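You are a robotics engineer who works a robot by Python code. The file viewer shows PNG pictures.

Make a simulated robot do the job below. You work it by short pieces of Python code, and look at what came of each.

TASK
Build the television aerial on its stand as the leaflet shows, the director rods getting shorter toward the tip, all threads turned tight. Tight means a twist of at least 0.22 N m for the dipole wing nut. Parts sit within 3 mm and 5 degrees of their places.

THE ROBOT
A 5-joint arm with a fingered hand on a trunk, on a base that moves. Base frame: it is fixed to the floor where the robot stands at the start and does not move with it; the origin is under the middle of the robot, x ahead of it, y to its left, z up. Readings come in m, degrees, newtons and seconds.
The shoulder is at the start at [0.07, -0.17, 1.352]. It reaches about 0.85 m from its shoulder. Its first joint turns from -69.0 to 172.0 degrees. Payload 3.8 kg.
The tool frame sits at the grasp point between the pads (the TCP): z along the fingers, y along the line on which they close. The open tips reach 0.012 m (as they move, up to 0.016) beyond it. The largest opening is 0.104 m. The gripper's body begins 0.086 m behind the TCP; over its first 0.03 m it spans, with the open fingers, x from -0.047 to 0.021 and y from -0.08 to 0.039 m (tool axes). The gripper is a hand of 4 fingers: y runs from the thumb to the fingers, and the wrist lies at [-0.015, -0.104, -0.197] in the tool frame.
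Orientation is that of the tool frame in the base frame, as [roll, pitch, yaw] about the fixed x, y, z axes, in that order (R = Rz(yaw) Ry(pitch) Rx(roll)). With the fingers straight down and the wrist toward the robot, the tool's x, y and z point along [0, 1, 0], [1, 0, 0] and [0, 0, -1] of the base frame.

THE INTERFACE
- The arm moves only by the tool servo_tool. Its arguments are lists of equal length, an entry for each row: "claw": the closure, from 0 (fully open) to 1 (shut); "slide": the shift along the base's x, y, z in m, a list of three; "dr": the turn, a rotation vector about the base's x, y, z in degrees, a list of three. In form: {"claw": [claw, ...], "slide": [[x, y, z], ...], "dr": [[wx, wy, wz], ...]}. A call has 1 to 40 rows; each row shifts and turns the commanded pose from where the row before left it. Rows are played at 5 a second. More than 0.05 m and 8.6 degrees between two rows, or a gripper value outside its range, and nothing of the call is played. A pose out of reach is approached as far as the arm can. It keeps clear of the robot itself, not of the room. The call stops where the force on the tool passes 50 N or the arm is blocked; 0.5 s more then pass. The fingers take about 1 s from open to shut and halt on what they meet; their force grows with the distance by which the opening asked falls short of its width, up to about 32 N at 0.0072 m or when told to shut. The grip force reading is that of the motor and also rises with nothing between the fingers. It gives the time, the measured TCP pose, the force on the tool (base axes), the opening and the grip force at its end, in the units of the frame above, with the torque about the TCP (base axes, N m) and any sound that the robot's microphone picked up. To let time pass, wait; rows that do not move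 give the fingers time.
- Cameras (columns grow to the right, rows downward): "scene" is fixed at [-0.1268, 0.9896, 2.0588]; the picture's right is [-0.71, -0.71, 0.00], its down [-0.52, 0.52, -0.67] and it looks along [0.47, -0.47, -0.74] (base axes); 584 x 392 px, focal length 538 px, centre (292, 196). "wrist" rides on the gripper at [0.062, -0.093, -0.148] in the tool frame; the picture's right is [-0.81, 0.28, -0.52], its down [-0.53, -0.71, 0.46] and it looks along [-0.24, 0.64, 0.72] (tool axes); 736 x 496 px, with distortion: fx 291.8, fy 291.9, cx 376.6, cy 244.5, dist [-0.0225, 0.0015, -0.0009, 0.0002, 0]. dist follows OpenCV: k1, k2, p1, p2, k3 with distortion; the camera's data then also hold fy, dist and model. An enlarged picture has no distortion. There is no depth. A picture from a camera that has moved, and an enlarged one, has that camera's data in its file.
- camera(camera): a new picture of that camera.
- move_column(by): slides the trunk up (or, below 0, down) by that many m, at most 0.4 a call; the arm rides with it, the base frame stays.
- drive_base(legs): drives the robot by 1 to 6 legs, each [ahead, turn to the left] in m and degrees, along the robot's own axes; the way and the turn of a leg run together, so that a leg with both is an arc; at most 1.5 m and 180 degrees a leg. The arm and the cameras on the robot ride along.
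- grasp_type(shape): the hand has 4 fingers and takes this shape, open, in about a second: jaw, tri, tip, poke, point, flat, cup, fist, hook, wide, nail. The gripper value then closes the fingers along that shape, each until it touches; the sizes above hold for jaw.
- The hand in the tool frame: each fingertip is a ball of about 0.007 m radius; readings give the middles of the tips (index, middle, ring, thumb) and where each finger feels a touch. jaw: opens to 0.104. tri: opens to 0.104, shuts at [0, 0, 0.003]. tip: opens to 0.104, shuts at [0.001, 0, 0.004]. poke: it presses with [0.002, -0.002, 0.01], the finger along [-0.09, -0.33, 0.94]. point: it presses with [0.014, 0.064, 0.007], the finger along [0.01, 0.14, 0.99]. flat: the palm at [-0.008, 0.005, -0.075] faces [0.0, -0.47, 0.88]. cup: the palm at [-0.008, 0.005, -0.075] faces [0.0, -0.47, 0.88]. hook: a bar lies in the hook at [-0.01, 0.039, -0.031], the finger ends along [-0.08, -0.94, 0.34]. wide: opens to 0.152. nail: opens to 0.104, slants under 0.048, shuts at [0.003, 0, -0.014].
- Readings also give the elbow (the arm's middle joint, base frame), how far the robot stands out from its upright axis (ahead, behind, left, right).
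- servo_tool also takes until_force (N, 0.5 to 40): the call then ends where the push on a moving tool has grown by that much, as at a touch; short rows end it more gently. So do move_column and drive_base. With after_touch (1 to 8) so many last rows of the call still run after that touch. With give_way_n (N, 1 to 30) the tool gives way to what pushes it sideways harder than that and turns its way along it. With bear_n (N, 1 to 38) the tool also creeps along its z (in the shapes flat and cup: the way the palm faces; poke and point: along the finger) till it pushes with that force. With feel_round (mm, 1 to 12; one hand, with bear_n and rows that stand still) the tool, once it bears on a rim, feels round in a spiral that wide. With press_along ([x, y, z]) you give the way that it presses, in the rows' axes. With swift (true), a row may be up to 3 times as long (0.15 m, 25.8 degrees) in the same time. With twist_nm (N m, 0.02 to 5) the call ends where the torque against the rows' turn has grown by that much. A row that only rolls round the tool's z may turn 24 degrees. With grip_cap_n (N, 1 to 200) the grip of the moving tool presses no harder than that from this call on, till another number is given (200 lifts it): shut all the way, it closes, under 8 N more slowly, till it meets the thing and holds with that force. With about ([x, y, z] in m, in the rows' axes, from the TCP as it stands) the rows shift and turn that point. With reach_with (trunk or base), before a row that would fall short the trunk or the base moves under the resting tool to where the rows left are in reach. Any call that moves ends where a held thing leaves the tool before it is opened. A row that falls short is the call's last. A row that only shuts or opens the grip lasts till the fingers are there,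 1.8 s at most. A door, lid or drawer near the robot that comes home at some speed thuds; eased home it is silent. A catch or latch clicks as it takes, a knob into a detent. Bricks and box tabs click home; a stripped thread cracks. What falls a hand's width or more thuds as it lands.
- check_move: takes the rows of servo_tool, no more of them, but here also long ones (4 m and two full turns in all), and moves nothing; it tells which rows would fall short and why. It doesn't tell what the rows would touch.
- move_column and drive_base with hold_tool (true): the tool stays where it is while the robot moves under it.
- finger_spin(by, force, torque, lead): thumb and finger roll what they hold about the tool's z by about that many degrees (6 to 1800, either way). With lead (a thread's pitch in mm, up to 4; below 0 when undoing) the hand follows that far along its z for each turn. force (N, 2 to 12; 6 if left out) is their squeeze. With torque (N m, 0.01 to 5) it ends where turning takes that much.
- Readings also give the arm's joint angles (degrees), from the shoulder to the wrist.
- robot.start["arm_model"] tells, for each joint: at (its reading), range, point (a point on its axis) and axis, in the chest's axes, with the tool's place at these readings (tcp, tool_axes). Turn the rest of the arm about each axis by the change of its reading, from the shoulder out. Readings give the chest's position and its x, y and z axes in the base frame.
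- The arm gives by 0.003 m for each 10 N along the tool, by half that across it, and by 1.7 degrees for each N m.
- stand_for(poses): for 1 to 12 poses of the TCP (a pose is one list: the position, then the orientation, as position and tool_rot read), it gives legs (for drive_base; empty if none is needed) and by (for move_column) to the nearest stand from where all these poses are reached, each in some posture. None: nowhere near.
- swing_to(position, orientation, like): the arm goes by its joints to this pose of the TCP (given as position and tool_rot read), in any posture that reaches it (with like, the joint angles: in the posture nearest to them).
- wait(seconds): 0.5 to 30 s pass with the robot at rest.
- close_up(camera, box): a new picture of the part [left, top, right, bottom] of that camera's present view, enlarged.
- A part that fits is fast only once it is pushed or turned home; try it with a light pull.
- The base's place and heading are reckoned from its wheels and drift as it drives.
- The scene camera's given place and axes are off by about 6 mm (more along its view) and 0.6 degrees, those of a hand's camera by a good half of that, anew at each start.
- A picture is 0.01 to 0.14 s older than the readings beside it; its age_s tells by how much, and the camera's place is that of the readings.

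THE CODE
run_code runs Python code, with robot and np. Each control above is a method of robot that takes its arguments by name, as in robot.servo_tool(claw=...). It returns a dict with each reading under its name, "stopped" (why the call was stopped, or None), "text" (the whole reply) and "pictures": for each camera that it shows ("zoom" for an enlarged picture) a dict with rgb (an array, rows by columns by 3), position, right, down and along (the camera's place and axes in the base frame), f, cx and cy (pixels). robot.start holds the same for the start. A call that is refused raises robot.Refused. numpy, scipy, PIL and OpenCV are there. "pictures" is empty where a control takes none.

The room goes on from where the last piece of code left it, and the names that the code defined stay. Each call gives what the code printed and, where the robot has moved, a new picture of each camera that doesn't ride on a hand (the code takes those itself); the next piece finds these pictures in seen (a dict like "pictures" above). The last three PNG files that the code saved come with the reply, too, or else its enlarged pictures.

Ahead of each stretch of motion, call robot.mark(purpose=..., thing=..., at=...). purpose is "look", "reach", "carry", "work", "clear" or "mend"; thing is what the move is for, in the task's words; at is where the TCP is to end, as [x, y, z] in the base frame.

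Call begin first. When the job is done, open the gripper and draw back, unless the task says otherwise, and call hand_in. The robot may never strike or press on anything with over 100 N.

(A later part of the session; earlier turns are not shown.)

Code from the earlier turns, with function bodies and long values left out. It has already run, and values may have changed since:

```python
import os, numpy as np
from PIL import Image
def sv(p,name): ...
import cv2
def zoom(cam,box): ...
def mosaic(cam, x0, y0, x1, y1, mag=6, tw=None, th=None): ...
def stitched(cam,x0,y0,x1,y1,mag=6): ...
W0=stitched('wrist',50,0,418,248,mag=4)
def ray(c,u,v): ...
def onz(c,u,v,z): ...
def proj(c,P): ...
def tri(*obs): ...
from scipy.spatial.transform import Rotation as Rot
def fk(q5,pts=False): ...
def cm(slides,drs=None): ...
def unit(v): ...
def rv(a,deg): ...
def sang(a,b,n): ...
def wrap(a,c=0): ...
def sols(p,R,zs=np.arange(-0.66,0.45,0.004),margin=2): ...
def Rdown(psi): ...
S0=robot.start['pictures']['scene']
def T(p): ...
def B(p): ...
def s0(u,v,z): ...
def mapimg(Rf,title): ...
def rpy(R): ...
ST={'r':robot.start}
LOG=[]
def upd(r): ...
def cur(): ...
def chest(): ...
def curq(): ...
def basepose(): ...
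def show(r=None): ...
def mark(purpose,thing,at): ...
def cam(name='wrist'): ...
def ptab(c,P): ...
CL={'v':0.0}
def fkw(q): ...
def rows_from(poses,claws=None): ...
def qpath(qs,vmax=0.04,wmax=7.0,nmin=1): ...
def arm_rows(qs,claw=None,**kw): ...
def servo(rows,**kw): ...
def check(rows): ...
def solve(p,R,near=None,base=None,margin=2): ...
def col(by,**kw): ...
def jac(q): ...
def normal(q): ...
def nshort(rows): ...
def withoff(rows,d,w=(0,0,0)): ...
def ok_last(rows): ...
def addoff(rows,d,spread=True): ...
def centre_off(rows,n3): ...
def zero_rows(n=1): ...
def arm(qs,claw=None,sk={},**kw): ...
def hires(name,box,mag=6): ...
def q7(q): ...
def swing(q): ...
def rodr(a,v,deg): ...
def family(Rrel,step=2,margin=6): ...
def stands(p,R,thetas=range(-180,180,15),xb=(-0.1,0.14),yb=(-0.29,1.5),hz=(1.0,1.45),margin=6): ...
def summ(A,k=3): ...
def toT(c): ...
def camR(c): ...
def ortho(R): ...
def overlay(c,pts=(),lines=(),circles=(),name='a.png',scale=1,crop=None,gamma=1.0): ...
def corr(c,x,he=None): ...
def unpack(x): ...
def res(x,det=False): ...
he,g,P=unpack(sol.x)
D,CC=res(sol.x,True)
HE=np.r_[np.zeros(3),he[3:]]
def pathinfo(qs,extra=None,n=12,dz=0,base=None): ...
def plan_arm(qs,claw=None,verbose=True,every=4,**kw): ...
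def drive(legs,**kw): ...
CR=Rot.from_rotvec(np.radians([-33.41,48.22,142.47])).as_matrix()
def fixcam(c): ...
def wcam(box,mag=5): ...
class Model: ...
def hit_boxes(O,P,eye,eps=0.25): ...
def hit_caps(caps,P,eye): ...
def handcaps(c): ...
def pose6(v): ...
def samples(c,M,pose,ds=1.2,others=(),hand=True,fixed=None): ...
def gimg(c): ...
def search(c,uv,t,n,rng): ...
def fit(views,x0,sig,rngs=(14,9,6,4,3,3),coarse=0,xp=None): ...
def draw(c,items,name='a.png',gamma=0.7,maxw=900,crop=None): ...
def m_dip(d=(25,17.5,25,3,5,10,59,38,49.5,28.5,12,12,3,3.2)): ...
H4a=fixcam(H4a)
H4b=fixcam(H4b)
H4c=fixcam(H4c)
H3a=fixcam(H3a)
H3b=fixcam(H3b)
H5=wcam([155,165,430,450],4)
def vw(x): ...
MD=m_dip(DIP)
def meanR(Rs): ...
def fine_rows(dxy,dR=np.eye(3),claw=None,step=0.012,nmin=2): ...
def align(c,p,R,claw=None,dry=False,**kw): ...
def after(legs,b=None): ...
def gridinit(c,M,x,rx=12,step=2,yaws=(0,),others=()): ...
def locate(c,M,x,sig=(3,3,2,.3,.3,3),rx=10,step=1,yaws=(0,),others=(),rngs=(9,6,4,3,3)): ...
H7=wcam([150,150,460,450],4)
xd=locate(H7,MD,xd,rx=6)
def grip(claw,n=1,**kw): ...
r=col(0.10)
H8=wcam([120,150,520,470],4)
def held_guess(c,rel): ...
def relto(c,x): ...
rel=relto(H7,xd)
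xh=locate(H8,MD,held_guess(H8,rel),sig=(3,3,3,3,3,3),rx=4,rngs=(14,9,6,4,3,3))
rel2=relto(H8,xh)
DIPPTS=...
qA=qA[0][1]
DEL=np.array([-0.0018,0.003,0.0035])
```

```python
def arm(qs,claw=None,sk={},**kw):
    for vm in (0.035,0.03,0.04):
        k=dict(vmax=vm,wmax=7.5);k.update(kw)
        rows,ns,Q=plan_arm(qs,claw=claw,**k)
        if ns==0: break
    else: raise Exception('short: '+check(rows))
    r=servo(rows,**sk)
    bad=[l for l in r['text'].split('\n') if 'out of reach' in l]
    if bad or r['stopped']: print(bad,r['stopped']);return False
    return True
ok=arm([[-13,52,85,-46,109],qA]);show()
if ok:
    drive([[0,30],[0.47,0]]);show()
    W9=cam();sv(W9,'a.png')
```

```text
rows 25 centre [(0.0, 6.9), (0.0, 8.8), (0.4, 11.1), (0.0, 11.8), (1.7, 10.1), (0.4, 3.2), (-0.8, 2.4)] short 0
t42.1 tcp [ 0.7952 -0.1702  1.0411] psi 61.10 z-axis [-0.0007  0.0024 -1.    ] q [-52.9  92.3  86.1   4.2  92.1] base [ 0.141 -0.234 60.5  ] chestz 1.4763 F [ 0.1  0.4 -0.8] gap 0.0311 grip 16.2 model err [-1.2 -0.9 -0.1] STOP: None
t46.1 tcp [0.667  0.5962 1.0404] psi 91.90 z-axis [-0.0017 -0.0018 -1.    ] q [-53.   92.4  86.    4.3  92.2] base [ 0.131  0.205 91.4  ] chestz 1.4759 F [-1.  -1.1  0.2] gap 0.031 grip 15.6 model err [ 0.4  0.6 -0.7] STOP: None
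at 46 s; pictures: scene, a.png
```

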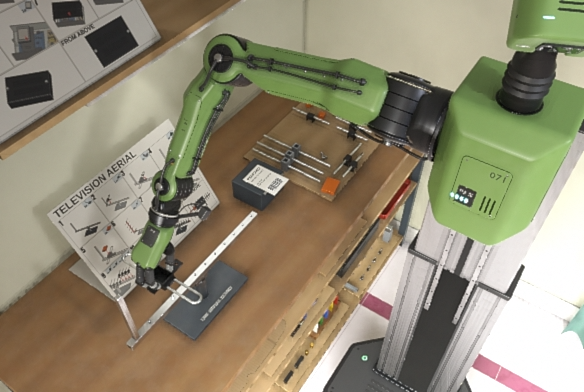

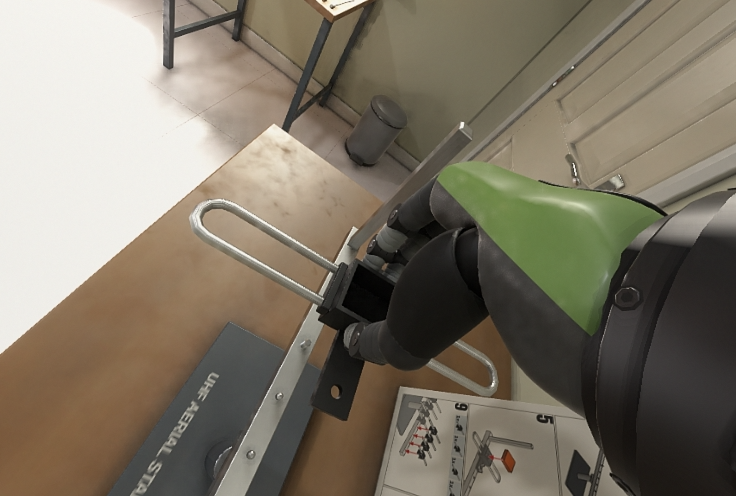

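```python
def m_boom(d=(9,143,323,118,6,170,42,38,78,2.5,6,13),pins=range(8),lp=True,stud=True,post=True):
    w,yr,yt,yp,pw,ph,y1,pitch,yl,pr,phh,sh=d;M=Model()
    ys=np.linspace(-yt,yr,13)
    M.box((-w,w),(-yt,yr),(-2*w,0),edges=False)
    for a,b in zip(ys[:-1],ys[1:]):
        for sx in(-w,w):
            for z in(0,-2*w): M.line((sx,a,z),(sx,b,z))
    for y in(-yt,yr):
        for z in(0,-2*w): M.line((-w,y,z),(w,y,z))
        for sx in(-w,w): M.line((sx,y,0),(sx,y,-2*w))
    if post: M.box((-pw,pw),(yp-pw,yp+pw),(0,ph))
    for k in pins: M.cyl((0,-y1-k*pitch,0),(0,-y1-k*pitch,phh-1),pr)
    if lp: M.cyl((0,yl,0),(0,yl,phh+1),3)
    if stud: M.cyl((0,0,0),(0,0,sh-1),2.9)
    return M
H9=wcam([200,110,490,496],4)
sp=onz(H9,*( (np.array(cv2.undistortPoints(np.array([[[304.,345.]]]),np.array([[291.8,0,376.6],[0,291.9,244.5],[0,0,1.]]),W9['dist'])[0,0])*H9['f'])+[H9['cx'],H9['cy']]),0.943);print(sp)
b0=[9,143,323,118,6,170,42,38,78,2.5,6,13]
xb=[sp[0]*1000,sp[1]*1000,937,0,0,90.6-90]
xh=locate(H9,MD,held_guess(H9,(rel2[0]+DEL,rel2[1])),sig=(3,3,3,3,3,3),rx=3)
draw(H9,[(m_boom(b0),pose6(xb),[(MD,pose6(xh))]),(MD,pose6(xh),())],maxw=1000);
```

```text
[0.6613 0.5879 0.943 ]
fit [ 669.77  597.5  1019.13   -0.04    0.61    2.59] sd [0.14 0.09 0.17 0.21 0.28 0.15] n 489 inl 0.76 med 0.65px
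at 46 s; pictures: a.png
```

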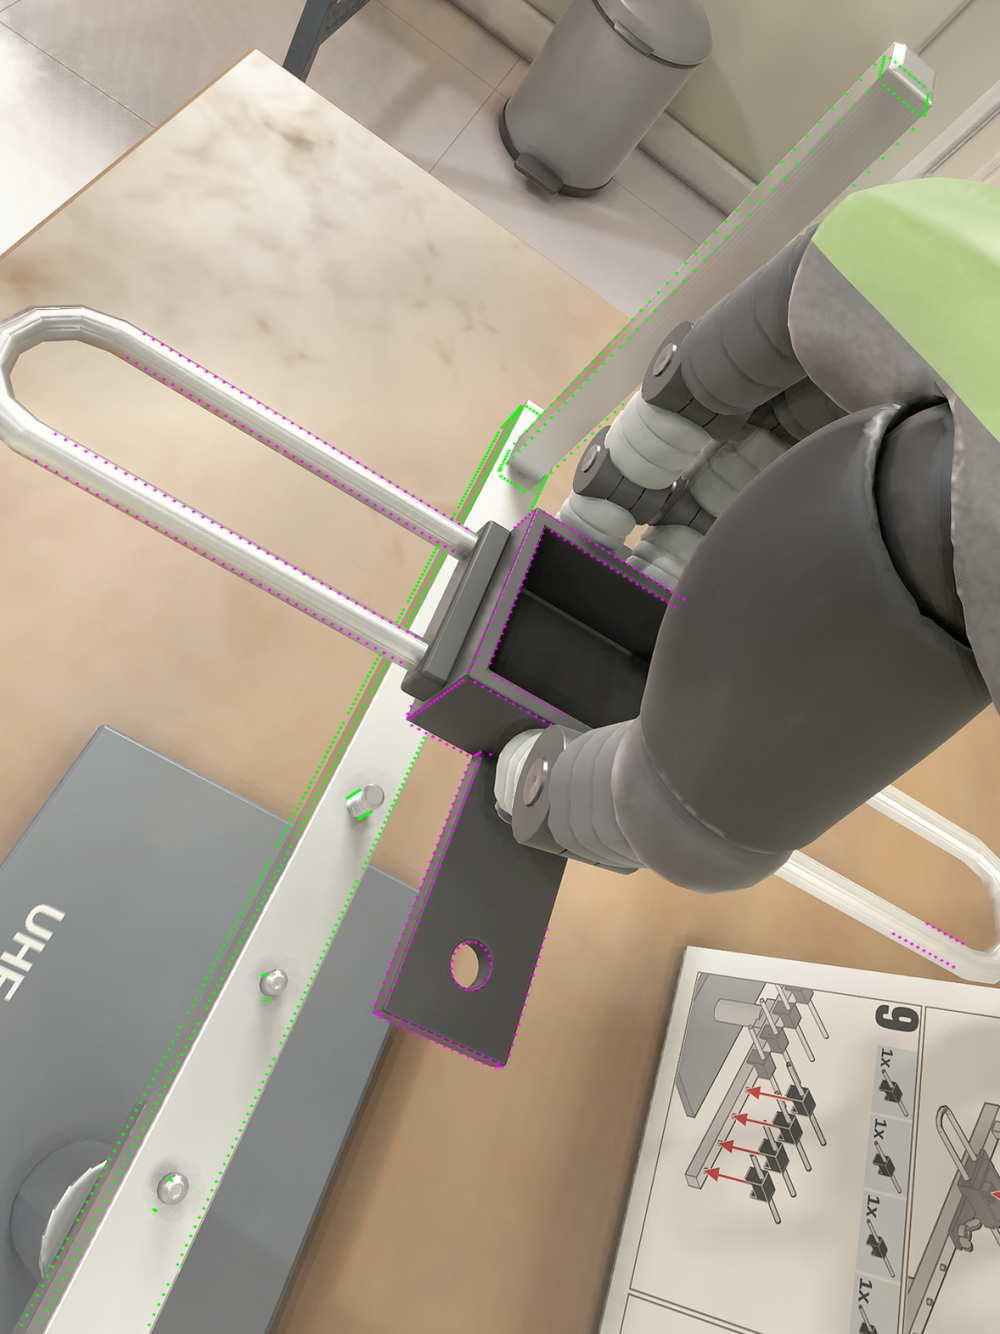

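```python
Sbc=dict(CC['Sb']);Sbc.update(name='scene',reading=None)
def vw(x):
    M=m_boom(x[18:]);return [(H9,M,pose6(x[:6]),[(MD,pose6(xh))]),(H3a,M,pose6(x[6:12]),()),(Sbc,M,pose6(x[12:18]),())]
H3a['reading']=None
b0=[9,145,323,121,6,174,42,38,78,2.5,6,13]
x,sd,info=fit(vw,[662.5,589,937.5,0,0,0.6]+[660.4,595,940.5,0,0,0.5]*2+b0,[3,3,3,.3,.3,1]*3+[.3,3,3,3,1,4,1,.3,1,.5,1,1],rngs=(10,8,6,4,3,3));print(x.round(2),sd.round(2),info)
ims=[draw(c,[(M,p,o)],name=None,maxw=2000,gamma=1.2) for c,M,p,o in vw(x)]
Image.fromarray(ims[0][0:1450,100:1130][::1]).resize((680,957)).save('a.png');Image.fromarray(ims[1][150:740,160:640]).save('b.png')
Hp=wcam([240,330,325,470],6);sv(Hp,'c.png');xboom=x
```

```text
[661.81 588.65 938.16   0.14   0.06   0.7  659.03 596.35 938.74   0.06  -0.8    0.59 660.89 594.73 940.16  -0.23  -0.2    0.5    8.66 143.85 322.72 121.32
   5.95 172.11  41.65  37.81  77.68   2.38   6.    13.  ] [0.14 0.32 0.69 0.2  0.07 0.04 0.12 1.85 0.74 0.11 0.2  0.02 1.17 0.8  2.12 0.09 0.12 0.05 0.03 0.41 0.78 0.38 0.06 0.54 0.31 0.11 0.49 0.08 1.   1.  ] n 3466 inl 0.94 med 0.32px
at 46 s; pictures: a.png, b.png, c.png
```

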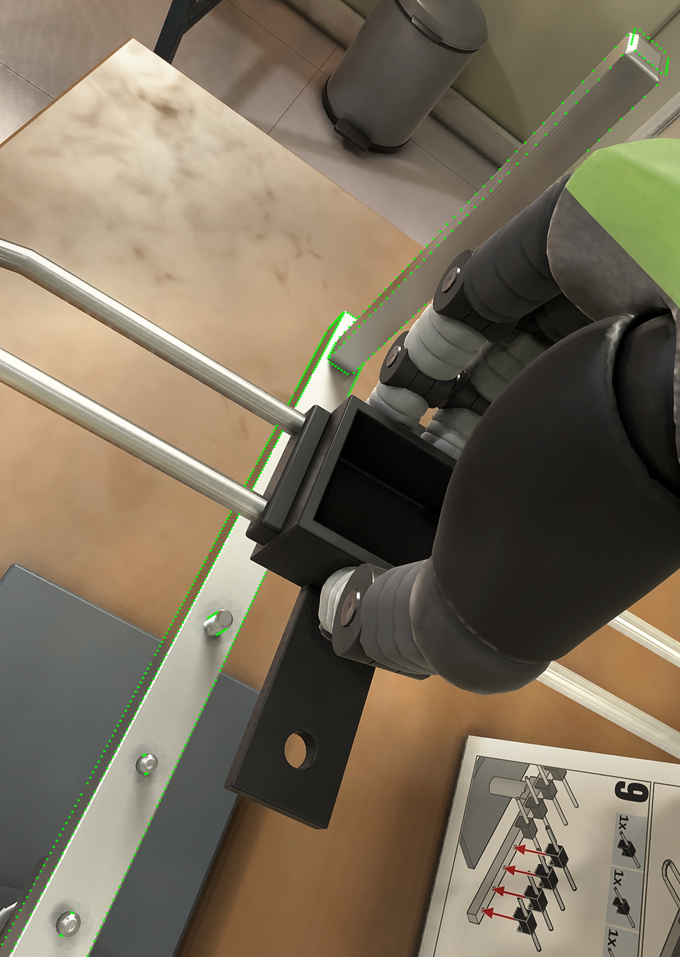

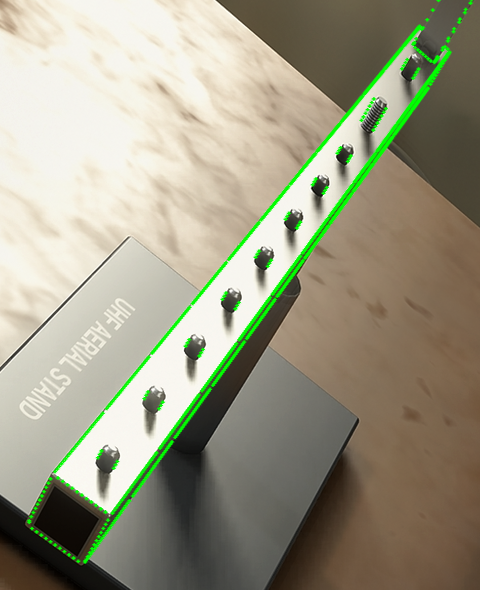

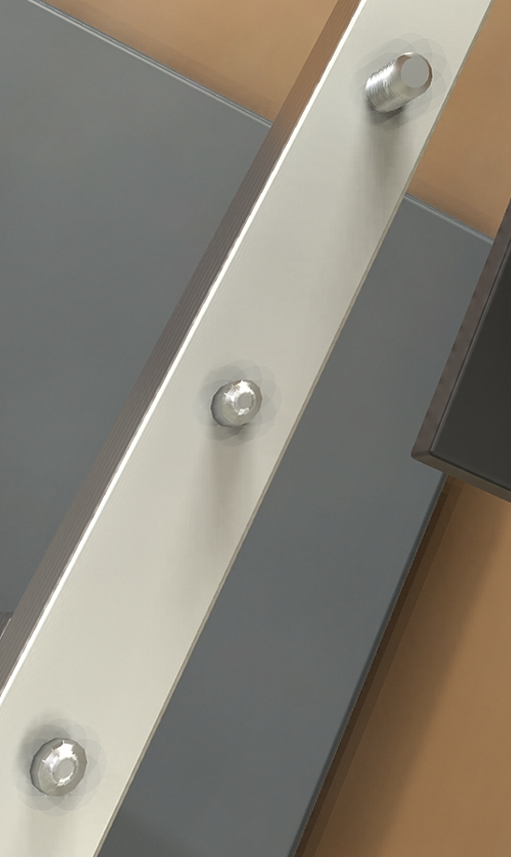

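```python
def m_boom(d=(8.75,145,324,122,6,173,42,38,78,3,4,6.5,1.3,14,2.2),pins=range(8),lp=True,stud=True,post=True):
    w,yr,yt,yp,pw,ph,y1,pitch,yl,pr,ph1,ph2,pr2,sh,sr=d;M=Model()
    ys=np.linspace(-yt,yr,13)
    M.box((-w,w),(-yt,yr),(-18,0),edges=False)
    for a,b in zip(ys[:-1],ys[1:]):
        for sx in(-w,w):
            for z in(0,-18): M.line((sx,a,z),(sx,b,z))
    for y in(-yt,yr):
        for z in(0,-18): M.line((-w,y,z),(w,y,z))
        for sx in(-w,w): M.line((sx,y,0),(sx,y,-18))
    if post: M.box((-pw,pw),(yp-pw,yp+pw),(0,ph))
    for k in pins:
        y=-y1-k*pitch;M.cyl((0,y,0),(0,y,ph1),pr);M.circle((0,y,0),pr,n=16);M.circle((0,y,ph2),pr2,n=12);M.O.append(np.array([[-2,y-2,0],[2,y+2,ph1]],float))
    if lp: M.cyl((0,yl,0),(0,yl,6),3)
    if stud: M.cyl((0,0,0),(0,0,sh-1),2.9);M.circle((0,0,sh),sr,n=16)
    return M
BD=[8.75,145,324,122,6,173,42,38,78,3,4,6.5,1.3,14,2.2]
def vw(x):
    M=m_boom(x[6:]);return [(H9,M,pose6(x[:6]),[(MD,pose6(xh))]),(Hp,M,pose6(x[:6]),[(MD,pose6(xh))])]
x,sd,info=fit(vw,[661.8,588.6,937,0,0,0.7]+BD,[3,3,3,.2,.2,1]+[.3,1,0,1,0,2,0,0,0,.3,0,1,.3,1,.3],rngs=(8,6,4,3,3));print(x.round(2),sd.round(2),info)
c,M,p,o=vw(x)[1];draw(c,[(M,p,o)],gamma=1.3);xb=x[:6]
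for uv,y in (((413,69),0),((245,402),-42),((64,769),-80)):
    P0=p[0]+p[1]@[0,y/1000,0];zs=np.arange(0,20,.1);e=[np.linalg.norm(proj(Hp,P0+[0,0,z/1000])-uv) for z in zs];print(zs[np.argmin(e)],min(e))
```

```text
[662.14 589.08 936.41   0.04   0.01   0.7    8.64 145.29 324.   121.8    6.   172.23  42.    38.    78.     2.53   4.     6.66   1.18  14.24   2.17] [0.09 0.08 0.44 0.16 0.06 0.04 0.03 0.59 0.   0.47 0.   0.38 0.   0.   0.   0.07 0.   0.4  0.07 0.4  0.1 ] n 1042 inl 0.94 med 0.21px
13.700000000000001 3.8523410352179437
8.1 0.42674711496673173
7.2 2.711503561316094
at 46 s; pictures: a.png
```

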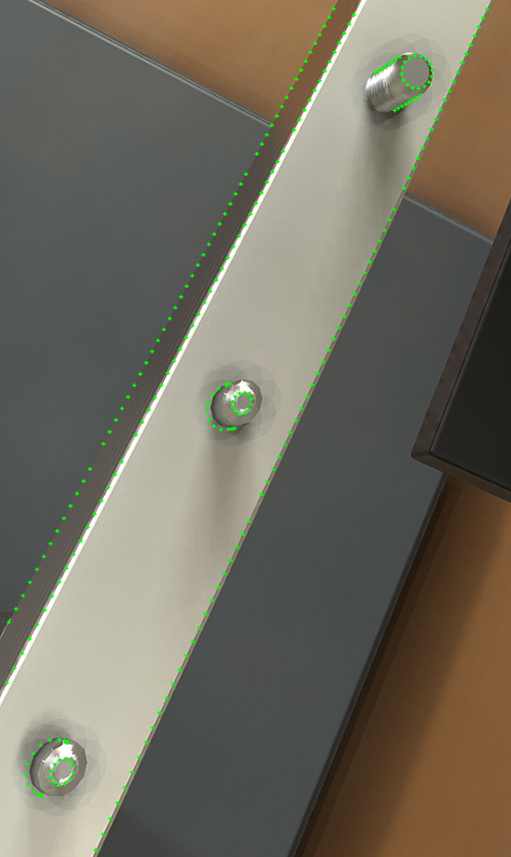

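```python
GS=g['S'].copy()
def scam(box,mag=6): 
    c=corr(hires('scene',box,mag),GS);return c
def sbox(P,half=(48,32)):
    u=proj(corr(toT(S0),GS),P);return [u[0]-half[0],u[1]-half[1],u[0]+half[0],u[1]+half[1]]
Sh=scam([100,215,210,350]);p,R=H9['tool']
L=[(p+R@np.array([0,y,z0]),p+R@np.array([0,y,z1])) for y in (0.055,0.065) for z0,z1 in ((0.01,-0.1),)]
tips=[p+R@np.array(t) for t in ST['r']['fingertips']]
im=overlay(Sh,pts=tips,lines=L,name='a.png',gamma=0.8)
print(locate(Sh,MD,xh,sig=(10,10,0,1,1,2),rx=12,step=2))
```

```text
fit [ 670.21  602.61 1019.13   -0.46    0.33    2.12] sd [0.15 0.13 0.   0.32 0.33 0.15] n 570 inl 0.82 med 0.59px
[ 670.2138  602.6126 1019.1291   -0.4643    0.3336    2.1227]
at 46 s; pictures: a.png
```

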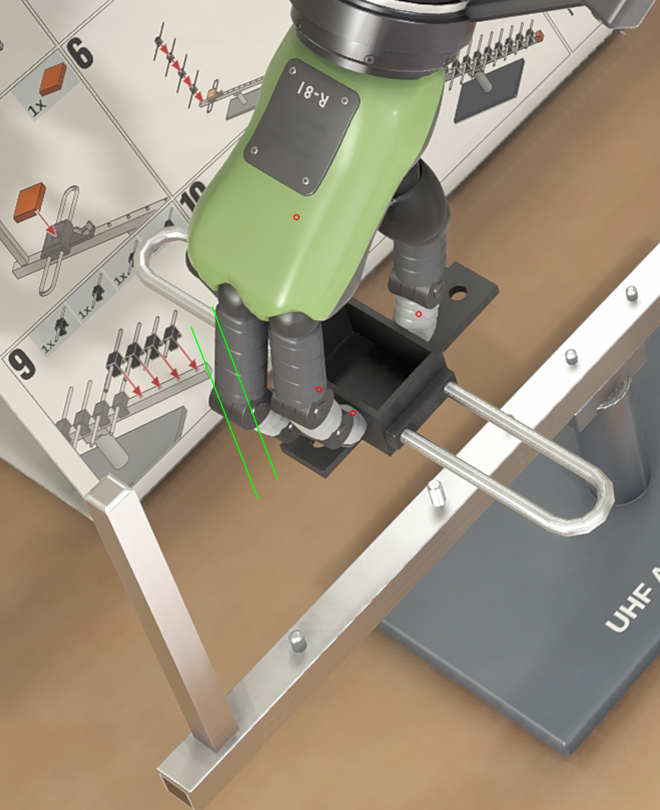

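```python
Sh2=dict(Sh);Sh2['position']=Sh['position']-np.array([0.0004,0.0051,0]);k9=H9['rgb'].shape[1]/1000
for n,a,b in [('PIP hub',(319,410),(663,360)),('DIP hub',(340,436),(592,457)),('thumb IP hub',(436,293),(535,778))]:
    P_,e=tri((Sh2,*a),(H9,b[0]*k9,b[1]*k9));print(n,(R.T@(P_-p)*1000).round(1),e)
def place_target(c,xh,xt):
    """tool pose that brings the held part (pose xh in picture c) to pose xt"""
    p,R=c['tool'];Ph,Rh=pose6(xh);Pt,Rt=pose6(xt);D=Rt@Rh.T
    return Pt+D@(p-Ph),D@R
def boompose(xb,local,yaw=0):
    p,R=pose6(xb);return np.r_[(p*1000+R@np.array(local,float)),0,0,xb[5]+yaw]
xt=boompose(xb,[0,50,0]);pt,Rt=place_target(H9,xh,xt);print(pt,Rt[:,2])
rows,dz=align(H9,pt,Rt,dry=True)
```

```text
PIP hub [ 20.   36.1 -33.8] [0.2, 0.2]
DIP hub [18.  30.7 -8.3] [0.4, 0.4]
thumb IP hub [  9.7 -32.8 -14.9] [0.1, 0.1]
[0.6593 0.6402 0.9577] [ 0.0086 -0.0011 -1.    ]
align d [ -8.4  41.6 -82.7] rot [ 0.06 -0.6  -1.89] dz 29.1 q [-53. 100.  87.   1. 101.] rows 6 every row is in reach
at 46 s; pictures: scene
```

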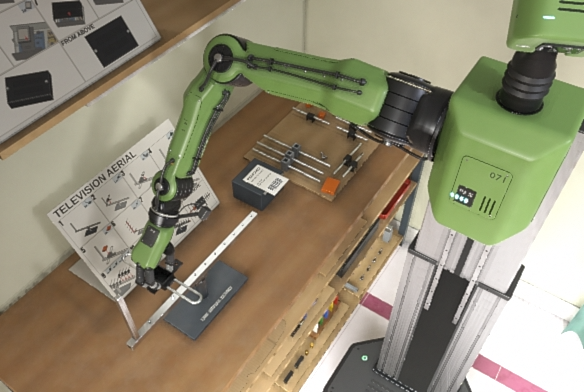

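```python
def m_boom(d=(8.65,145,324,122,6,172.5,42,38,78,3,4.5,7,1.2,14.2,2.2),pins=range(8),lp=True,stud=True,post=True):
    w,yr,yt,yp,pw,ph,y1,pitch,yl,pr,ph1,ph2,pr2,sh,sr=d;M=Model()
    ys=np.linspace(-yt,yr,13)
    M.box((-w,w),(-yt,yr),(-18,0),edges=False)
    for a,b in zip(ys[:-1],ys[1:]):
        for sx in(-w,w):
            for z in(0,-17.7): M.line((sx,a,z),(sx,b,z))
    for y in(-yt,yr):
        for z in(0,-18): M.line((-w,y,z),(w,y,z))
        for sx in(-w,w): M.line((sx,y,0),(sx,y,-18))
    if post: M.box((-pw,pw),(yp-pw,yp+pw),(0,ph))
    for k in pins:
        y=-y1-k*pitch;M.cyl((0,y,0.5),(0,y,ph1),pr);M.circle((0,y,ph2),pr2,n=12);M.O.append(np.array([[-2,y-2,0],[2,y+2,ph1]],float))
    if lp: M.cyl((0,yl,0),(0,yl,6),3)
    if stud: M.cyl((0,0,0),(0,0,sh-1),2.9);M.circle((0,0,sh),sr,n=16)
    return M
MB=m_boom()
togo=align(H9,pt,Rt);col(togo+0.0195);show()
rel=relto(H9,xh)
H10=wcam([180,150,440,496],5)
xh=locate(H10,MD,held_guess(H10,rel),sig=(2,2,2,2,2,2),rx=2)
xb=locate(H10,MB,xb,sig=(3,3,1.5,.2,.2,.5),rx=3,others=[(MD,pose6(xh))])
xt=boompose(xb,[0,50,0]);print('err',xt-xh)
draw(H10,[(MB,pose6(xb),[(MD,pose6(xh))]),(MD,pose6(xh),())],maxw=750);
```

```text
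align d [ -8.4  41.6 -82.7] rot [ 0.06 -0.6  -1.89] dz 29.1 q [-53. 100.  87.   1. 101.] rows 6 every row is in reach
t49.3 tcp [0.6586 0.6377 0.9789] psi 89.80 z-axis [ 0.007 -0.    -1.   ] q [-53.2 100.3  87.5   1.2 101.3] base [ 0.131  0.205 91.4  ] chestz 1.3857 F [-0.1 -0.3 -1. ] gap 0.031 grip 15.5 model err [-0.1 -1.6  1.2] STOP: None
fit [661.32 636.11 958.84   0.02  -0.33   0.34] sd [0.11 0.07 0.15 0.17 0.22 0.11] n 472 inl 0.76 med 0.62px
fit [662.2  587.17 937.28   0.09  -0.12   0.77] sd [0.13 0.11 0.4  0.15 0.14 0.05] n 306 inl 0.90 med 0.19px
err [  0.1991   1.055  -21.4821  -0.0185   0.3288   0.43  ]
at 49 s; pictures: scene, a.png
```

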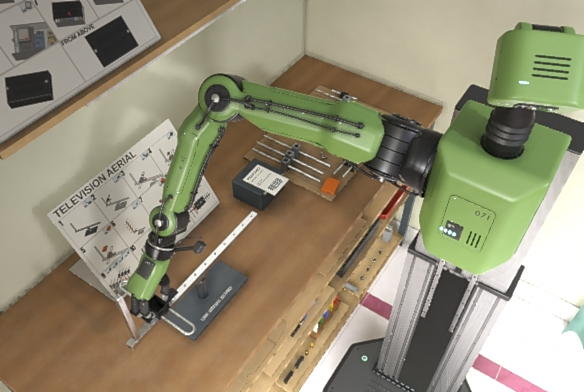

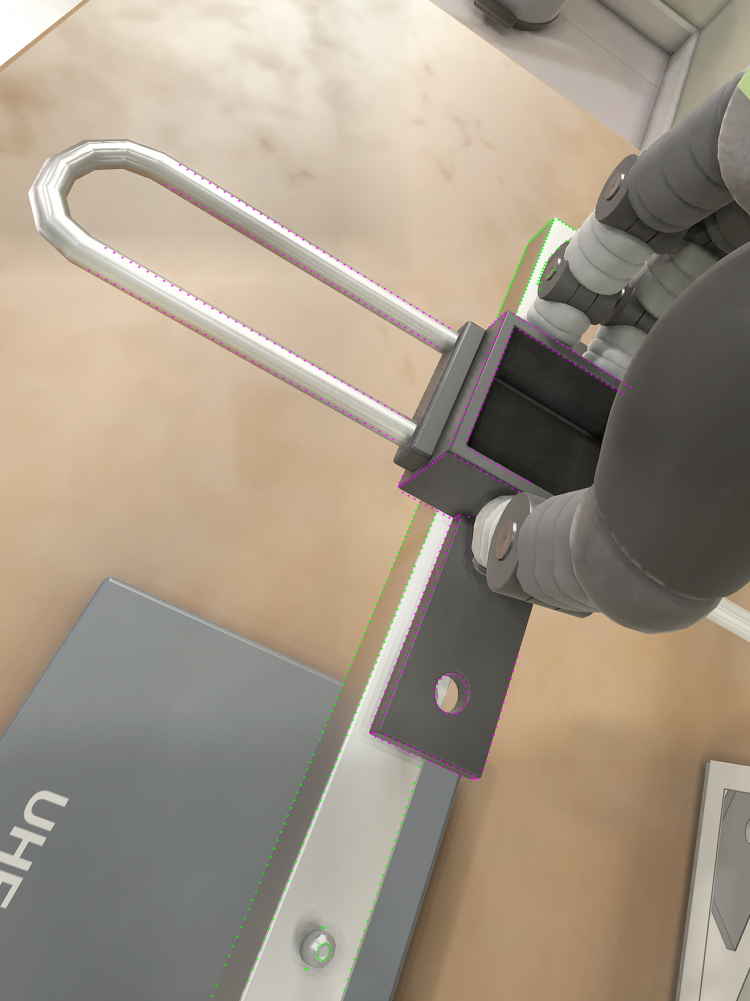

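```python
pt,Rt=place_target(H10,xh,xt)
togo=align(H10,pt,Rt);rel=relto(H10,xh)
H11=wcam([180,150,440,496],5)
xh=locate(H11,MD,held_guess(H11,rel),sig=(2,2,2,2,2,2),rx=0)
xb=locate(H11,MB,xb,sig=(3,3,1.5,.2,.2,.5),rx=3,others=[(MD,pose6(xh))])
xt=boompose(xb,[0,50,0]);e=xt-xh;print('err',e)
if np.abs(e[:2]).max()<0.7:
    r=col(e[2]/1000-0.004,until_force=4);show()
    H12=wcam([180,150,440,496],5)
    xh=locate(H12,MD,held_guess(H12,rel),sig=(2,2,2,2,2,2),rx=2)
    xb=locate(H12,MB,xb,sig=(3,3,1.5,.2,.2,.5),rx=3,others=[(MD,pose6(xh))]);print('err',boompose(xb,[0,50,0])-xh)
    draw(H12,[(MB,pose6(xb),[(MD,pose6(xh))]),(MD,pose6(xh),())],maxw=750,crop=(450,450,1200,1700));
```

```text
align d [  0.3   1.  -21.5] rot [0.01 0.33 0.43] dz 1.5 q [-53. 100.  87.   2. 101.] rows 2 every row is in reach
fit [661.86 637.59 959.37   0.06  -0.32   0.86] sd [0.11 0.07 0.15 0.17 0.22 0.11] n 472 inl 0.76 med 0.60px
fit [662.36 588.26 937.21   0.09  -0.18   0.78] sd [0.13 0.1  0.4  0.15 0.14 0.05] n 304 inl 0.94 med 0.15px
err [ -0.1855   0.6642 -22.0822  -0.0568   0.3151  -0.0755]
t52.0 tcp [0.6589 0.6384 0.9582] psi 90.50 z-axis [ 0.0052  0.0018 -1.    ] q [-53.1 100.4  87.    2.1 101. ] base [ 0.131  0.205 91.4  ] chestz 1.3623 F [-0.4 -0.5  1. ] gap 0.031 grip 16.9 model err [ 0.2  0.2 -0.2] STOP: the force on the tool changed by as much as was asked; the commanded pose is now the measured one
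fit [663.44 637.49 937.65   0.57   0.02   0.96] sd [0.11 0.07 0.15 0.18 0.22 0.12] n 460 inl 0.74 med 0.68px
fit [663.46 587.47 937.19   0.07  -0.43   0.71] sd [0.12 0.08 0.32 0.12 0.14 0.05] n 253 inl 0.95 med 0.26px
err [-0.607  -0.0168 -0.4053 -0.575  -0.0236 -0.2463]
at 52 s; pictures: scene, a.png
```

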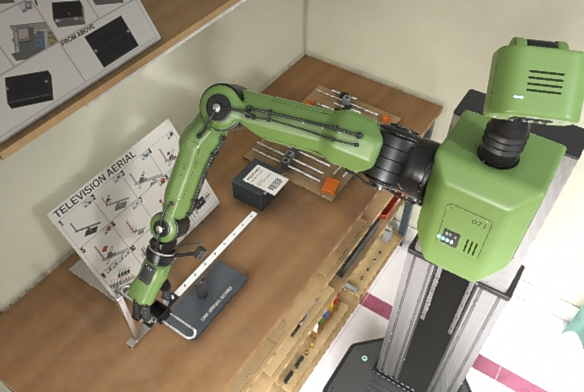

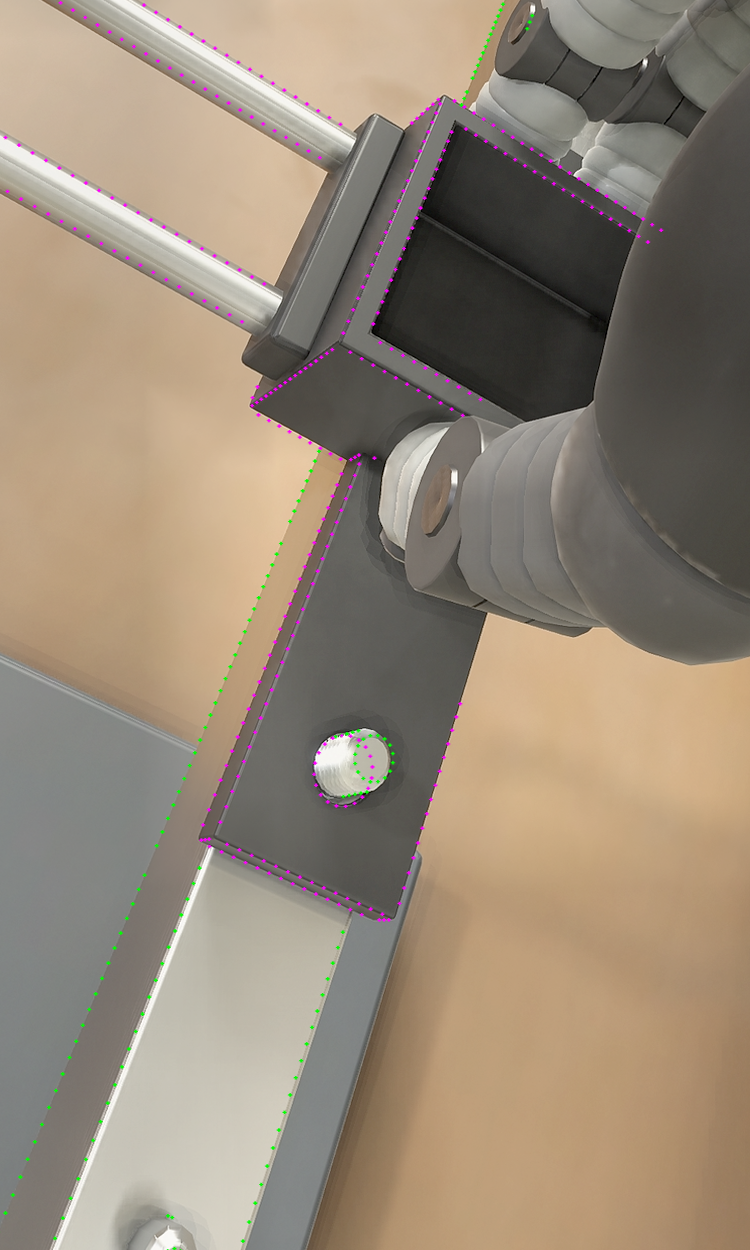

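```python
mark('clear','dipole',[0.66,0.638,1.04])
grip(0.54);r=col(0.075);show()
H13=wcam([180,150,440,496],5)
xh=locate(H13,MD,xh,sig=(2,2,2,1,1,2),rx=3)
xb=locate(H13,MB,xb,sig=(3,3,1.5,.2,.2,.5),rx=3,others=[(MD,pose6(xh))]);print('err',boompose(xb,[0,50,0])-xh)
Sh=scam([110,285,207,350]);sv(Sh,'b.png')
def recam(c):
    d={k:v for k,v in c.items()};d['position']=c['position']+c['tool'][1]@DEL;return d
H4a,H4b,H4c,H3a,H3b,H5=[recam(c) for c in (H4a,H4b,H4c,H3a,H3b,H5)]
im=np.hstack([cv2.resize(H4a['rgb'][60:240,350:530],None,fx=3,fy=3,interpolation=cv2.INTER_CUBIC),cv2.resize(W0['rgb'][355:445,650:740],None,fx=6,fy=6,interpolation=cv2.INTER_CUBIC)]);Image.fromarray(im).save('a.png')
for n,a,b in [('wing1 top',(395,88),(667,392)),('wing2 top',(482,182),(722,377)),('hole',(433,162),(695,402))]:
    print(n,tri((CC['4a'],*a),(CC['W0'],*b)))
```

```text
t55.0 tcp [0.66   0.6369 1.032 ] psi 90.40 z-axis [ 0.0052  0.0018 -1.    ] q [-53.1 100.3  87.    2.1 100.9] base [ 0.131  0.205 91.4  ] chestz 1.4375 F [-0.4 -0.2 -0.2] gap 0.0479 grip 0.1 model err [-0.7 -0.6  0.6] STOP: None
fit [662.72 638.82 938.31  -0.16  -0.12   0.87] sd [0.08 0.09 0.21 0.14 0.18 0.07] n 649 inl 0.87 med 0.48px
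fit [662.83 588.91 937.8    0.03  -0.21   0.78] sd [0.11 0.11 0.43 0.15 0.13 0.04] n 382 inl 0.91 med 0.24px
err [-0.5713  0.0858 -0.4859  0.1629  0.1217 -0.0886]
wing1 top (array([ 0.6664, -0.104 ,  0.8495]), [0.3, 0.3])
wing2 top (array([ 0.6909, -0.1138,  0.8501]), [0.4, 0.4])
hole (array([ 0.6796, -0.1095,  0.8413]), [0.1, 0.1])
at 55 s; pictures: scene, b.png, a.png
```

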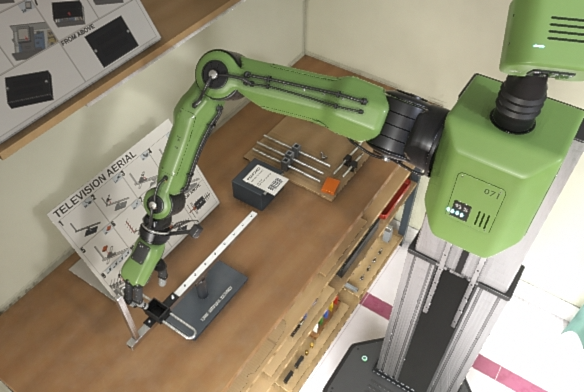

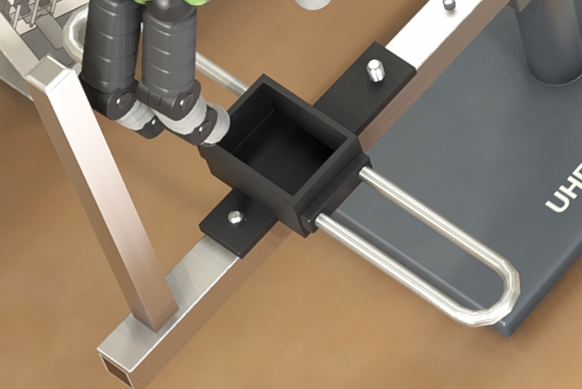

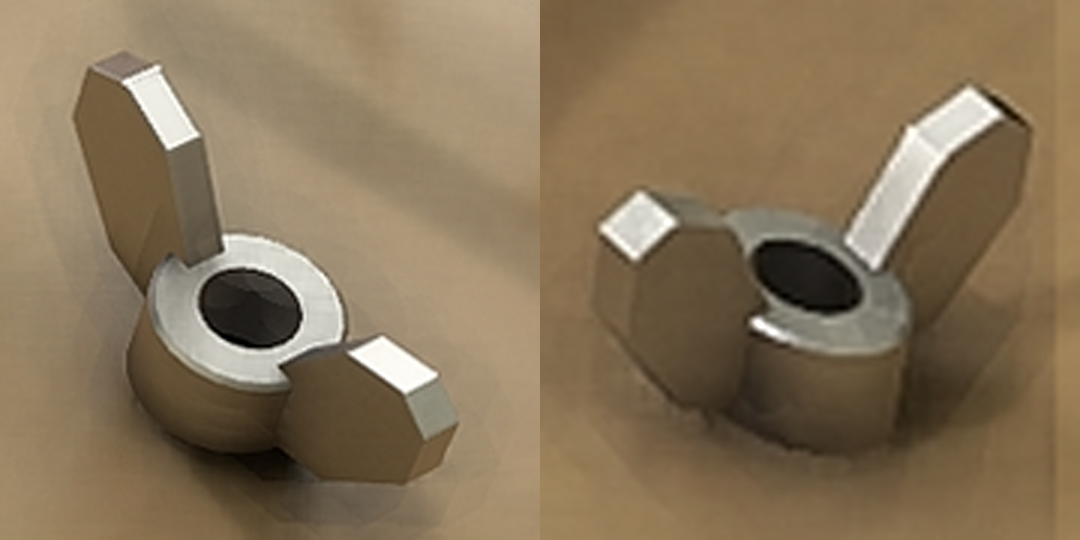

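```python
pn=np.array([0.682,-0.113,0.841])
mark('reach','wing nut',pn)
legs=[[-0.40,0],[-0.085,-22.5]];print(after(legs))
drive(legs);show()
r=upd(robot.grasp_type(shape='tip'));CL['v']=0.0;print(r['fingertips'])
s=solve(pn,Rdown(68),curq());print(s)
pathinfo([curq(),s[0][1]],n=4)
```

```text
[ 0.1312 -0.2771 68.9752]
t58.8 tcp [ 0.78   -0.0586  1.0327] psi 67.80 z-axis [ 0.0058 -0.0043 -1.    ] q [-53.  100.3  87.    2.1 100.9] base [ 0.132 -0.258 68.9  ] chestz 1.4378 F [ 1.2  0.7 -0.6] gap 0.0479 grip 0.0 model err [-0.6 -1.8  0.3] STOP: None
[[-0.0007, 0.0578, 0.0024], [-0.0087, -0.0037, -0.0443], [-0.0254, -0.0075, -0.0547], [-0.0005, -0.0589, 0.0017]]
[(np.float64(1.3088031511761846), array([-52.9592,  83.574 , 102.1869, -12.6723,  84.2019]), array([ 0.0574, -0.5067, -0.0464]))]
q[-53. 100.  87.   2. 101.] tcp [ 0.779 -0.064  1.033] tilt 0 psi 68 handmin 1.022
q[-53.  95.  92.  -3.  95.] tcp [ 0.749 -0.084  1.007] tilt 0 psi 68 handmin 0.996
q[-53.  89.  97.  -8.  90.] tcp [ 0.717 -0.1    0.986] tilt 0 psi 68 handmin 0.975
q[-53.  84. 102. -13.  84.] tcp [ 0.682 -0.113  0.97 ] tilt nan psi 68 handmin 0.959
at 60 s; pictures: scene
```

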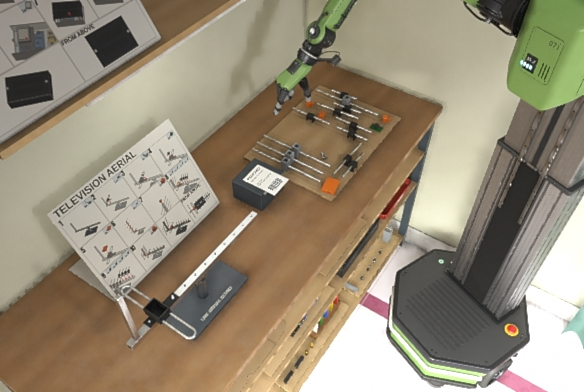

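```python
ok=arm([s[0][1]],claw=0.72,vmax=0.03);col(0.888-cur()[0][2]);show();print(ST['r']['fingertips'])
# wing outline from the earlier view
c=CC['4a'];n0=np.array([0.6796,-0.1093,0.832]);wd=np.array([np.cos(np.radians(-21.8)),np.sin(np.radians(-21.8)),0]);wn=np.cross([0,0,1],wd)
def onplane(c,u,v,p0,n):
    o,d=ray(c,u,v);return o+d*((p0-o)@n)/(d@n)
for uv in [(280,372),(347,352),(403,394),(424,440),(404,483),(315,480),(275,445),(188,265),(166,150),(126,85),(88,68),(73,115),(105,235),(143,295)]:
    P_=onplane(c,350+(uv[0]-1)/3,60+(uv[1]-1)/3,n0-wn*0.0015,wn)-n0;print(uv,round(P_@wd*1000,1),round(P_[2]*1000,1))
Hn=wcam([250,240,420,410],6);sv(Hn,'a.png')
```

```text
rows 6 centre [(-0.2, 3.0), (-0.8, 2.4), (-0.2, 2.6)] short 0
t63.0 tcp [ 0.6813 -0.1098  0.8875] psi 68.10 z-axis [ 0.0039  0.0003 -1.    ] q [-52.8  83.8 102.4 -13.   84.4] base [ 0.132 -0.258 68.9  ] chestz 1.3543 F [ 0.  -0.4 -0.5] gap 0.0289 grip 0.0 model err [1.4 0.5 0.7] STOP: None
[[-0.0003, 0.0211, 0.0039], [-0.0095, -0.0036, -0.0471], [-0.0245, -0.007, -0.0547], [0.0004, -0.0227, 0.0028]]
(280, 372) 5.2 9.3
(347, 352) 9.4 17.9
(403, 394) 14.6 19.9
(424, 440) 17.4 18.0
(404, 483) 17.3 12.3
(315, 480) 10.9 3.2
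(275, 445) 6.9 2.1
(188, 265) -4.6 9.2
(166, 150) -9.2 17.1
(126, 85) -13.9 18.6
(88, 68) -17.2 16.3
(73, 115) -17.3 10.6
(105, 235) -11.8 3.1
(143, 295) -7.3 1.7
at 63 s; pictures: scene, a.png
```

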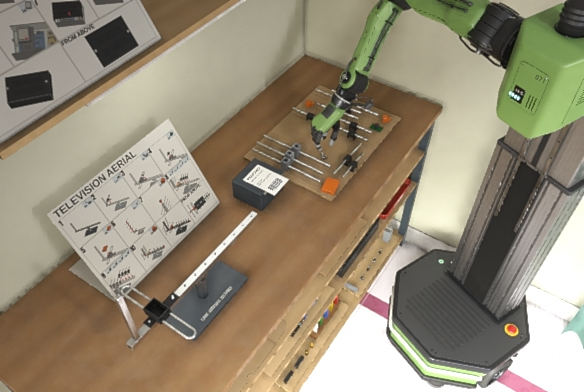

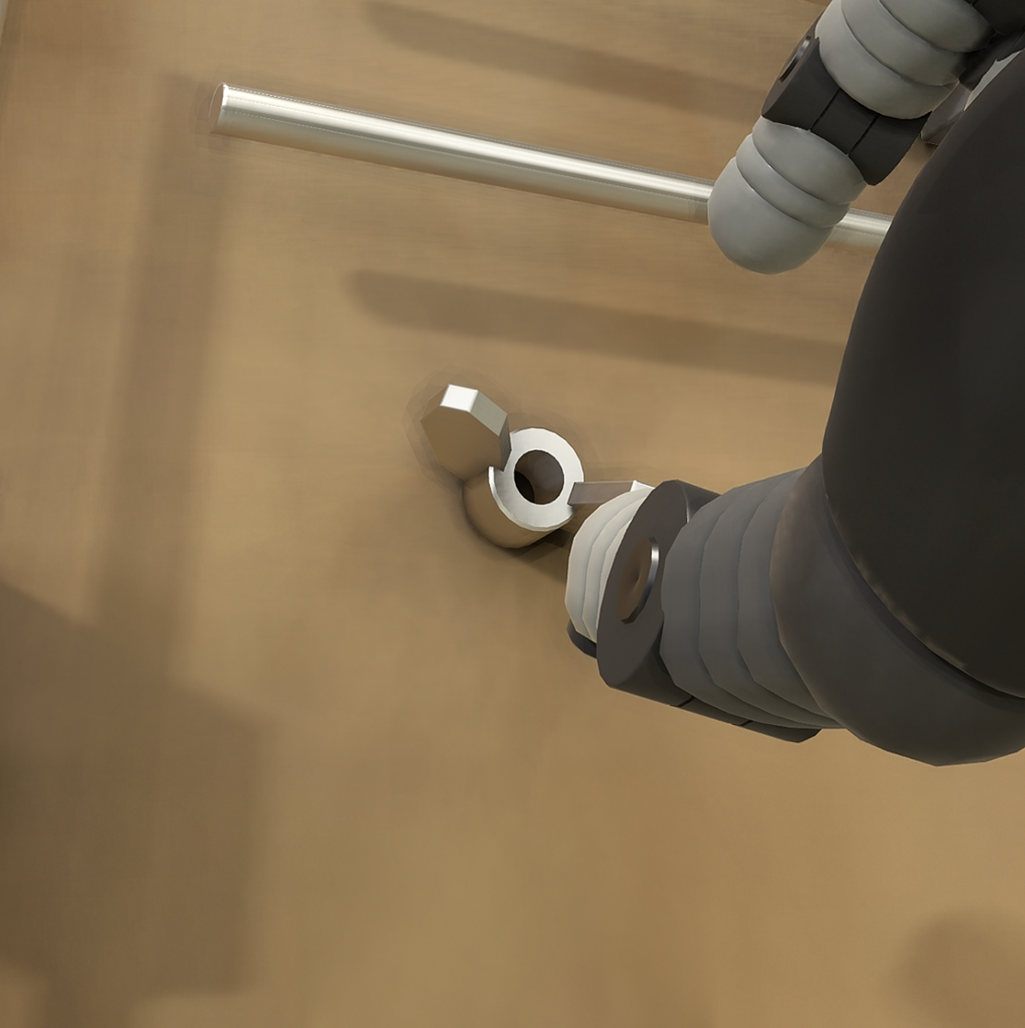

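```python
def m_nut(d=(6,9.3,3.2,1.5,4.7,9.3,17.5,14.2,19.2,17.3,17.1,11.4,11.3,3.1)):
    r,h,rb,t,r0,r1,z1,r2,z2,r3,z3,z4,r5,z5=d;M=Model()
    M.circle((0,0,h),r,n=20);M.circle((0,0,h),rb,n=16);M.circle((0,0,0),r,n=20);M.cyl((0,0,0.3),(0,0,h-0.3),r)
    M.O.append(np.array([[-4.3,-4.3,0],[4.3,4.3,h]],float))
    poly=[(r0,h),(r1,z1),(r2,z2),(r3,z3),(r3,z4),(r5,z5),(6.5,2)]
    for s in(1,-1):
        for (a,za),(b,zb) in zip(poly[:-1],poly[1:]):
            for y in(t,-t): M.line((s*a,y,za),(s*b,y,zb))
        for a,za in poly[1:4]: M.line((s*a,-t,za),(s*a,t,za))
        for x0,x1,za,zb in((5,11.3,3.1,10),(7,14,7,13.5),(9.3,17.3,11.4,17.2)): M.O.append(np.array([[min(s*x0,s*x1),-t,za],[max(s*x0,s*x1),t,zb]],float))
    return M
_oldcaps=hit_caps
def hit_cyls(C,P,eye,k=0.92):
    hid=np.zeros(len(P),bool);d=eye-P
    for a,b,r in C:
        L=np.linalg.norm(b-a);t=(b-a)/L;o=P-a;oz=o@t;dz=d@t;op=o-oz[:,None]*t;dp=d-dz[:,None]*t
        A=np.sum(dp*dp,1);Bq=np.sum(op*dp,1);Cq=np.sum(op*op,1)-(r*k)**2;disc=Bq*Bq-A*Cq;sq=np.sqrt(np.maximum(disc,0))
        t0=(-Bq-sq)/A;t1=(-Bq+sq)/A
        with np.errstate(divide='ignore',invalid='ignore'): s0=(0.05-oz)/dz;s1=(L-0.05-oz)/dz
        lo=np.maximum(np.maximum(t0,np.minimum(s0,s1)),0);hi=np.minimum(np.minimum(t1,np.maximum(s0,s1)),1)
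        hid|=(disc>0)&(lo<hi)
    return hid
def samples(c,M,pose,ds=1.2,others=(),hand=True,fixed=None):
    p,R=pose;eye=R.T@(c['position']-p)*1000;L=M.segs(eye)
    if fixed is None:
        idx=[];ss=[]
        for i,(a,b,trim) in enumerate(L):
            l=np.linalg.norm(b-a);n=max(1,min(int(l/ds),40));m=min(0.8/max(l,1e-6),0.3) if trim else 0
            s=m+(1-2*m)*(np.arange(n)+0.5)/n;idx+=[i]*n;ss+=list(s)
        idx=np.array(idx);ss=np.array(ss)
    else: idx,ss=fixed
    A=np.array([l[0] for l in L])[idx];Bq=np.array([l[1] for l in L])[idx];P=A+(Bq-A)*ss[:,None]
    Pw=p+P@R.T/1000;uv=proj(c,Pw)
    if fixed is not None: return uv
    t=unit(proj(c,Pw+unit(Bq-A)@R.T*1e-4)-uv);n=np.stack([-t[:,1],t[:,0]],1)
    ok=~hit_boxes(M.O,P,eye)&~hit_cyls(M.C,P,eye)
    for M2,(p2,R2) in others:
        P2=(Pw-p2)@R2*1000;e2=R2.T@(c['position']-p2)*1000;ok&=~hit_boxes(M2.O,P2,e2,eps=0.05)&~hit_cyls(M2.C,P2,e2,1.15)
    if hand: ok&=~hit_caps(handcaps(c),Pw,c['position'])
    H,W=c['rgb'].shape[:2];ok&=(uv[:,0]>6)&(uv[:,0]<W-7)&(uv[:,1]>6)&(uv[:,1]<H-7)&((Pw-c['position'])@c['along']>0.03)
    if 'mask' in c: ok&=~c['mask'][uv[:,1].clip(0,H-1).astype(int),uv[:,0].clip(0,W-1).astype(int)]
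    return (idx[ok],ss[ok]),uv[ok],t[ok],n[ok]
ND=[6,9.3,3.2,1.5,4.7,9.3,17.5,14.2,19.2,17.3,17.1,11.4,11.3,3.1]
a=onz(Hn,539,477,0.829+0.0093);b=onz(H4a,433,162,0.829+0.0093);print(a,b)
def vw(x):
    M=m_nut(x[7:]);return [(Hn,M,pose6([*x[:3],0,0,x[3]]),()),(H4a,M,pose6([*x[4:6],x[2],0,0,x[6]]),())]
x,sd,info=fit(vw,[a[0]*1000,a[1]*1000,829,-21.8,b[0]*1000,b[1]*1000,-21.8]+ND,[2,2,0,3,2,2,3]+[.7]*14,rngs=(7,5,4,3,3));print(x.round(2),sd.round(2),info)
c,M,p_,o=vw(x)[0];im=draw(c,[(M,p_,o)],name=None,maxw=2000,crop=(380,340,720,620),gamma=1);Image.fromarray(im).resize((680,560)).save('a.png')
print(Hn['tool'][0]);xn=np.r_[x[:3],0,0,x[3]];ND=list(x[7:])
```

```text
[ 0.6812 -0.1073  0.8383] [ 0.6824 -0.1063  0.8383]
[ 681.23 -107.41  829.    -20.23  682.37 -106.39  -20.18    6.26    9.26    3.35    1.46    4.52    9.12   17.36   14.03   19.2    16.94   17.17   11.36
   11.01    3.27] [0.13 0.12 0.   0.71 0.09 0.18 0.49 0.09 0.29 0.1  0.07 0.25 0.2  0.37 0.25 0.39 0.13 0.42 0.46 0.47 0.54] n 243 inl 0.90 med 0.29px
[ 0.6818 -0.1095  0.887 ]
at 63 s; pictures: a.png
```

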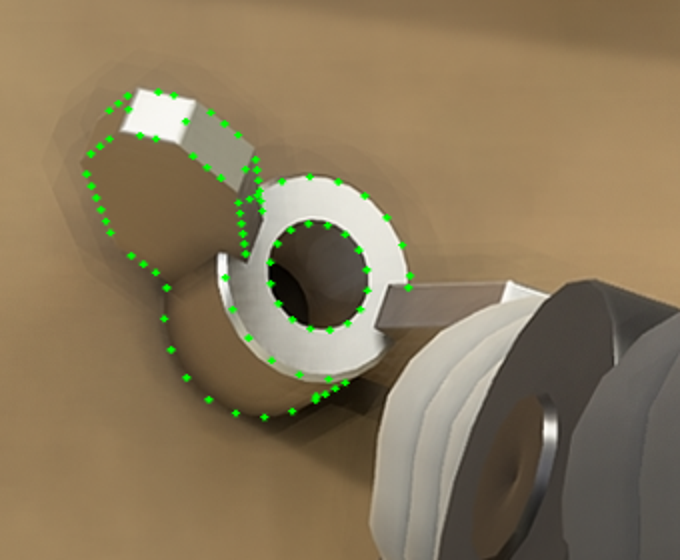

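```python
MN=m_nut(ND)
togo=align(Hn,np.array([xn[0]/1000,xn[1]/1000,0.829+0.0105]),Rdown(xn[5]+90),claw=0.78)
col(togo+0.012);r=col(-0.016,until_force=2);show();print(r['fingertips'],r.get('touch'))
Hn=wcam([280,240,420,380],6);print(Hn['tool'][0])
xn=locate(Hn,MN,xn,sig=(2,2,2,.3,.3,3),rx=3,step=0.5,rngs=(6,4,3,3))
draw(Hn,[(MN,pose6(xn),())],gamma=1,maxw=600);
```

```text
align d [ -0.6   2.  -47.5] rot [-0.11  0.17  1.77] dz 1.7 q [-53.  85. 102. -11.  84.] rows 2 every row is in reach
t66.6 tcp [ 0.6825 -0.1054  0.8417] psi 69.80 z-axis [-0.0045 -0.0021 -1.    ] q [-53.3  85.6 102.  -11.2  84.9] base [ 0.132 -0.258 68.9  ] chestz 1.3029 F [ 0.3 -1.   3. ] gap 0.0226 grip 0.0 model err [-0.5 -0.2 -1.6] STOP: the force on the tool changed by as much as was asked; the commanded pose is now the measured one
[[0.0002, 0.0184, 0.0048], [-0.0093, -0.0037, -0.0468], [-0.0245, -0.0077, -0.0549], [-0.0003, -0.0199, 0.0036]] [None, None, None, [0.0025, -0.0227, 0.0121]]
[ 0.6833 -0.1045  0.8416]
fit [ 682.78 -106.18  829.53   -0.03    0.07  -19.75] sd [0.57 0.5  1.07 0.29 0.28 0.65] n 76 inl 0.96 med 0.57px
at 67 s; pictures: scene, a.png
```

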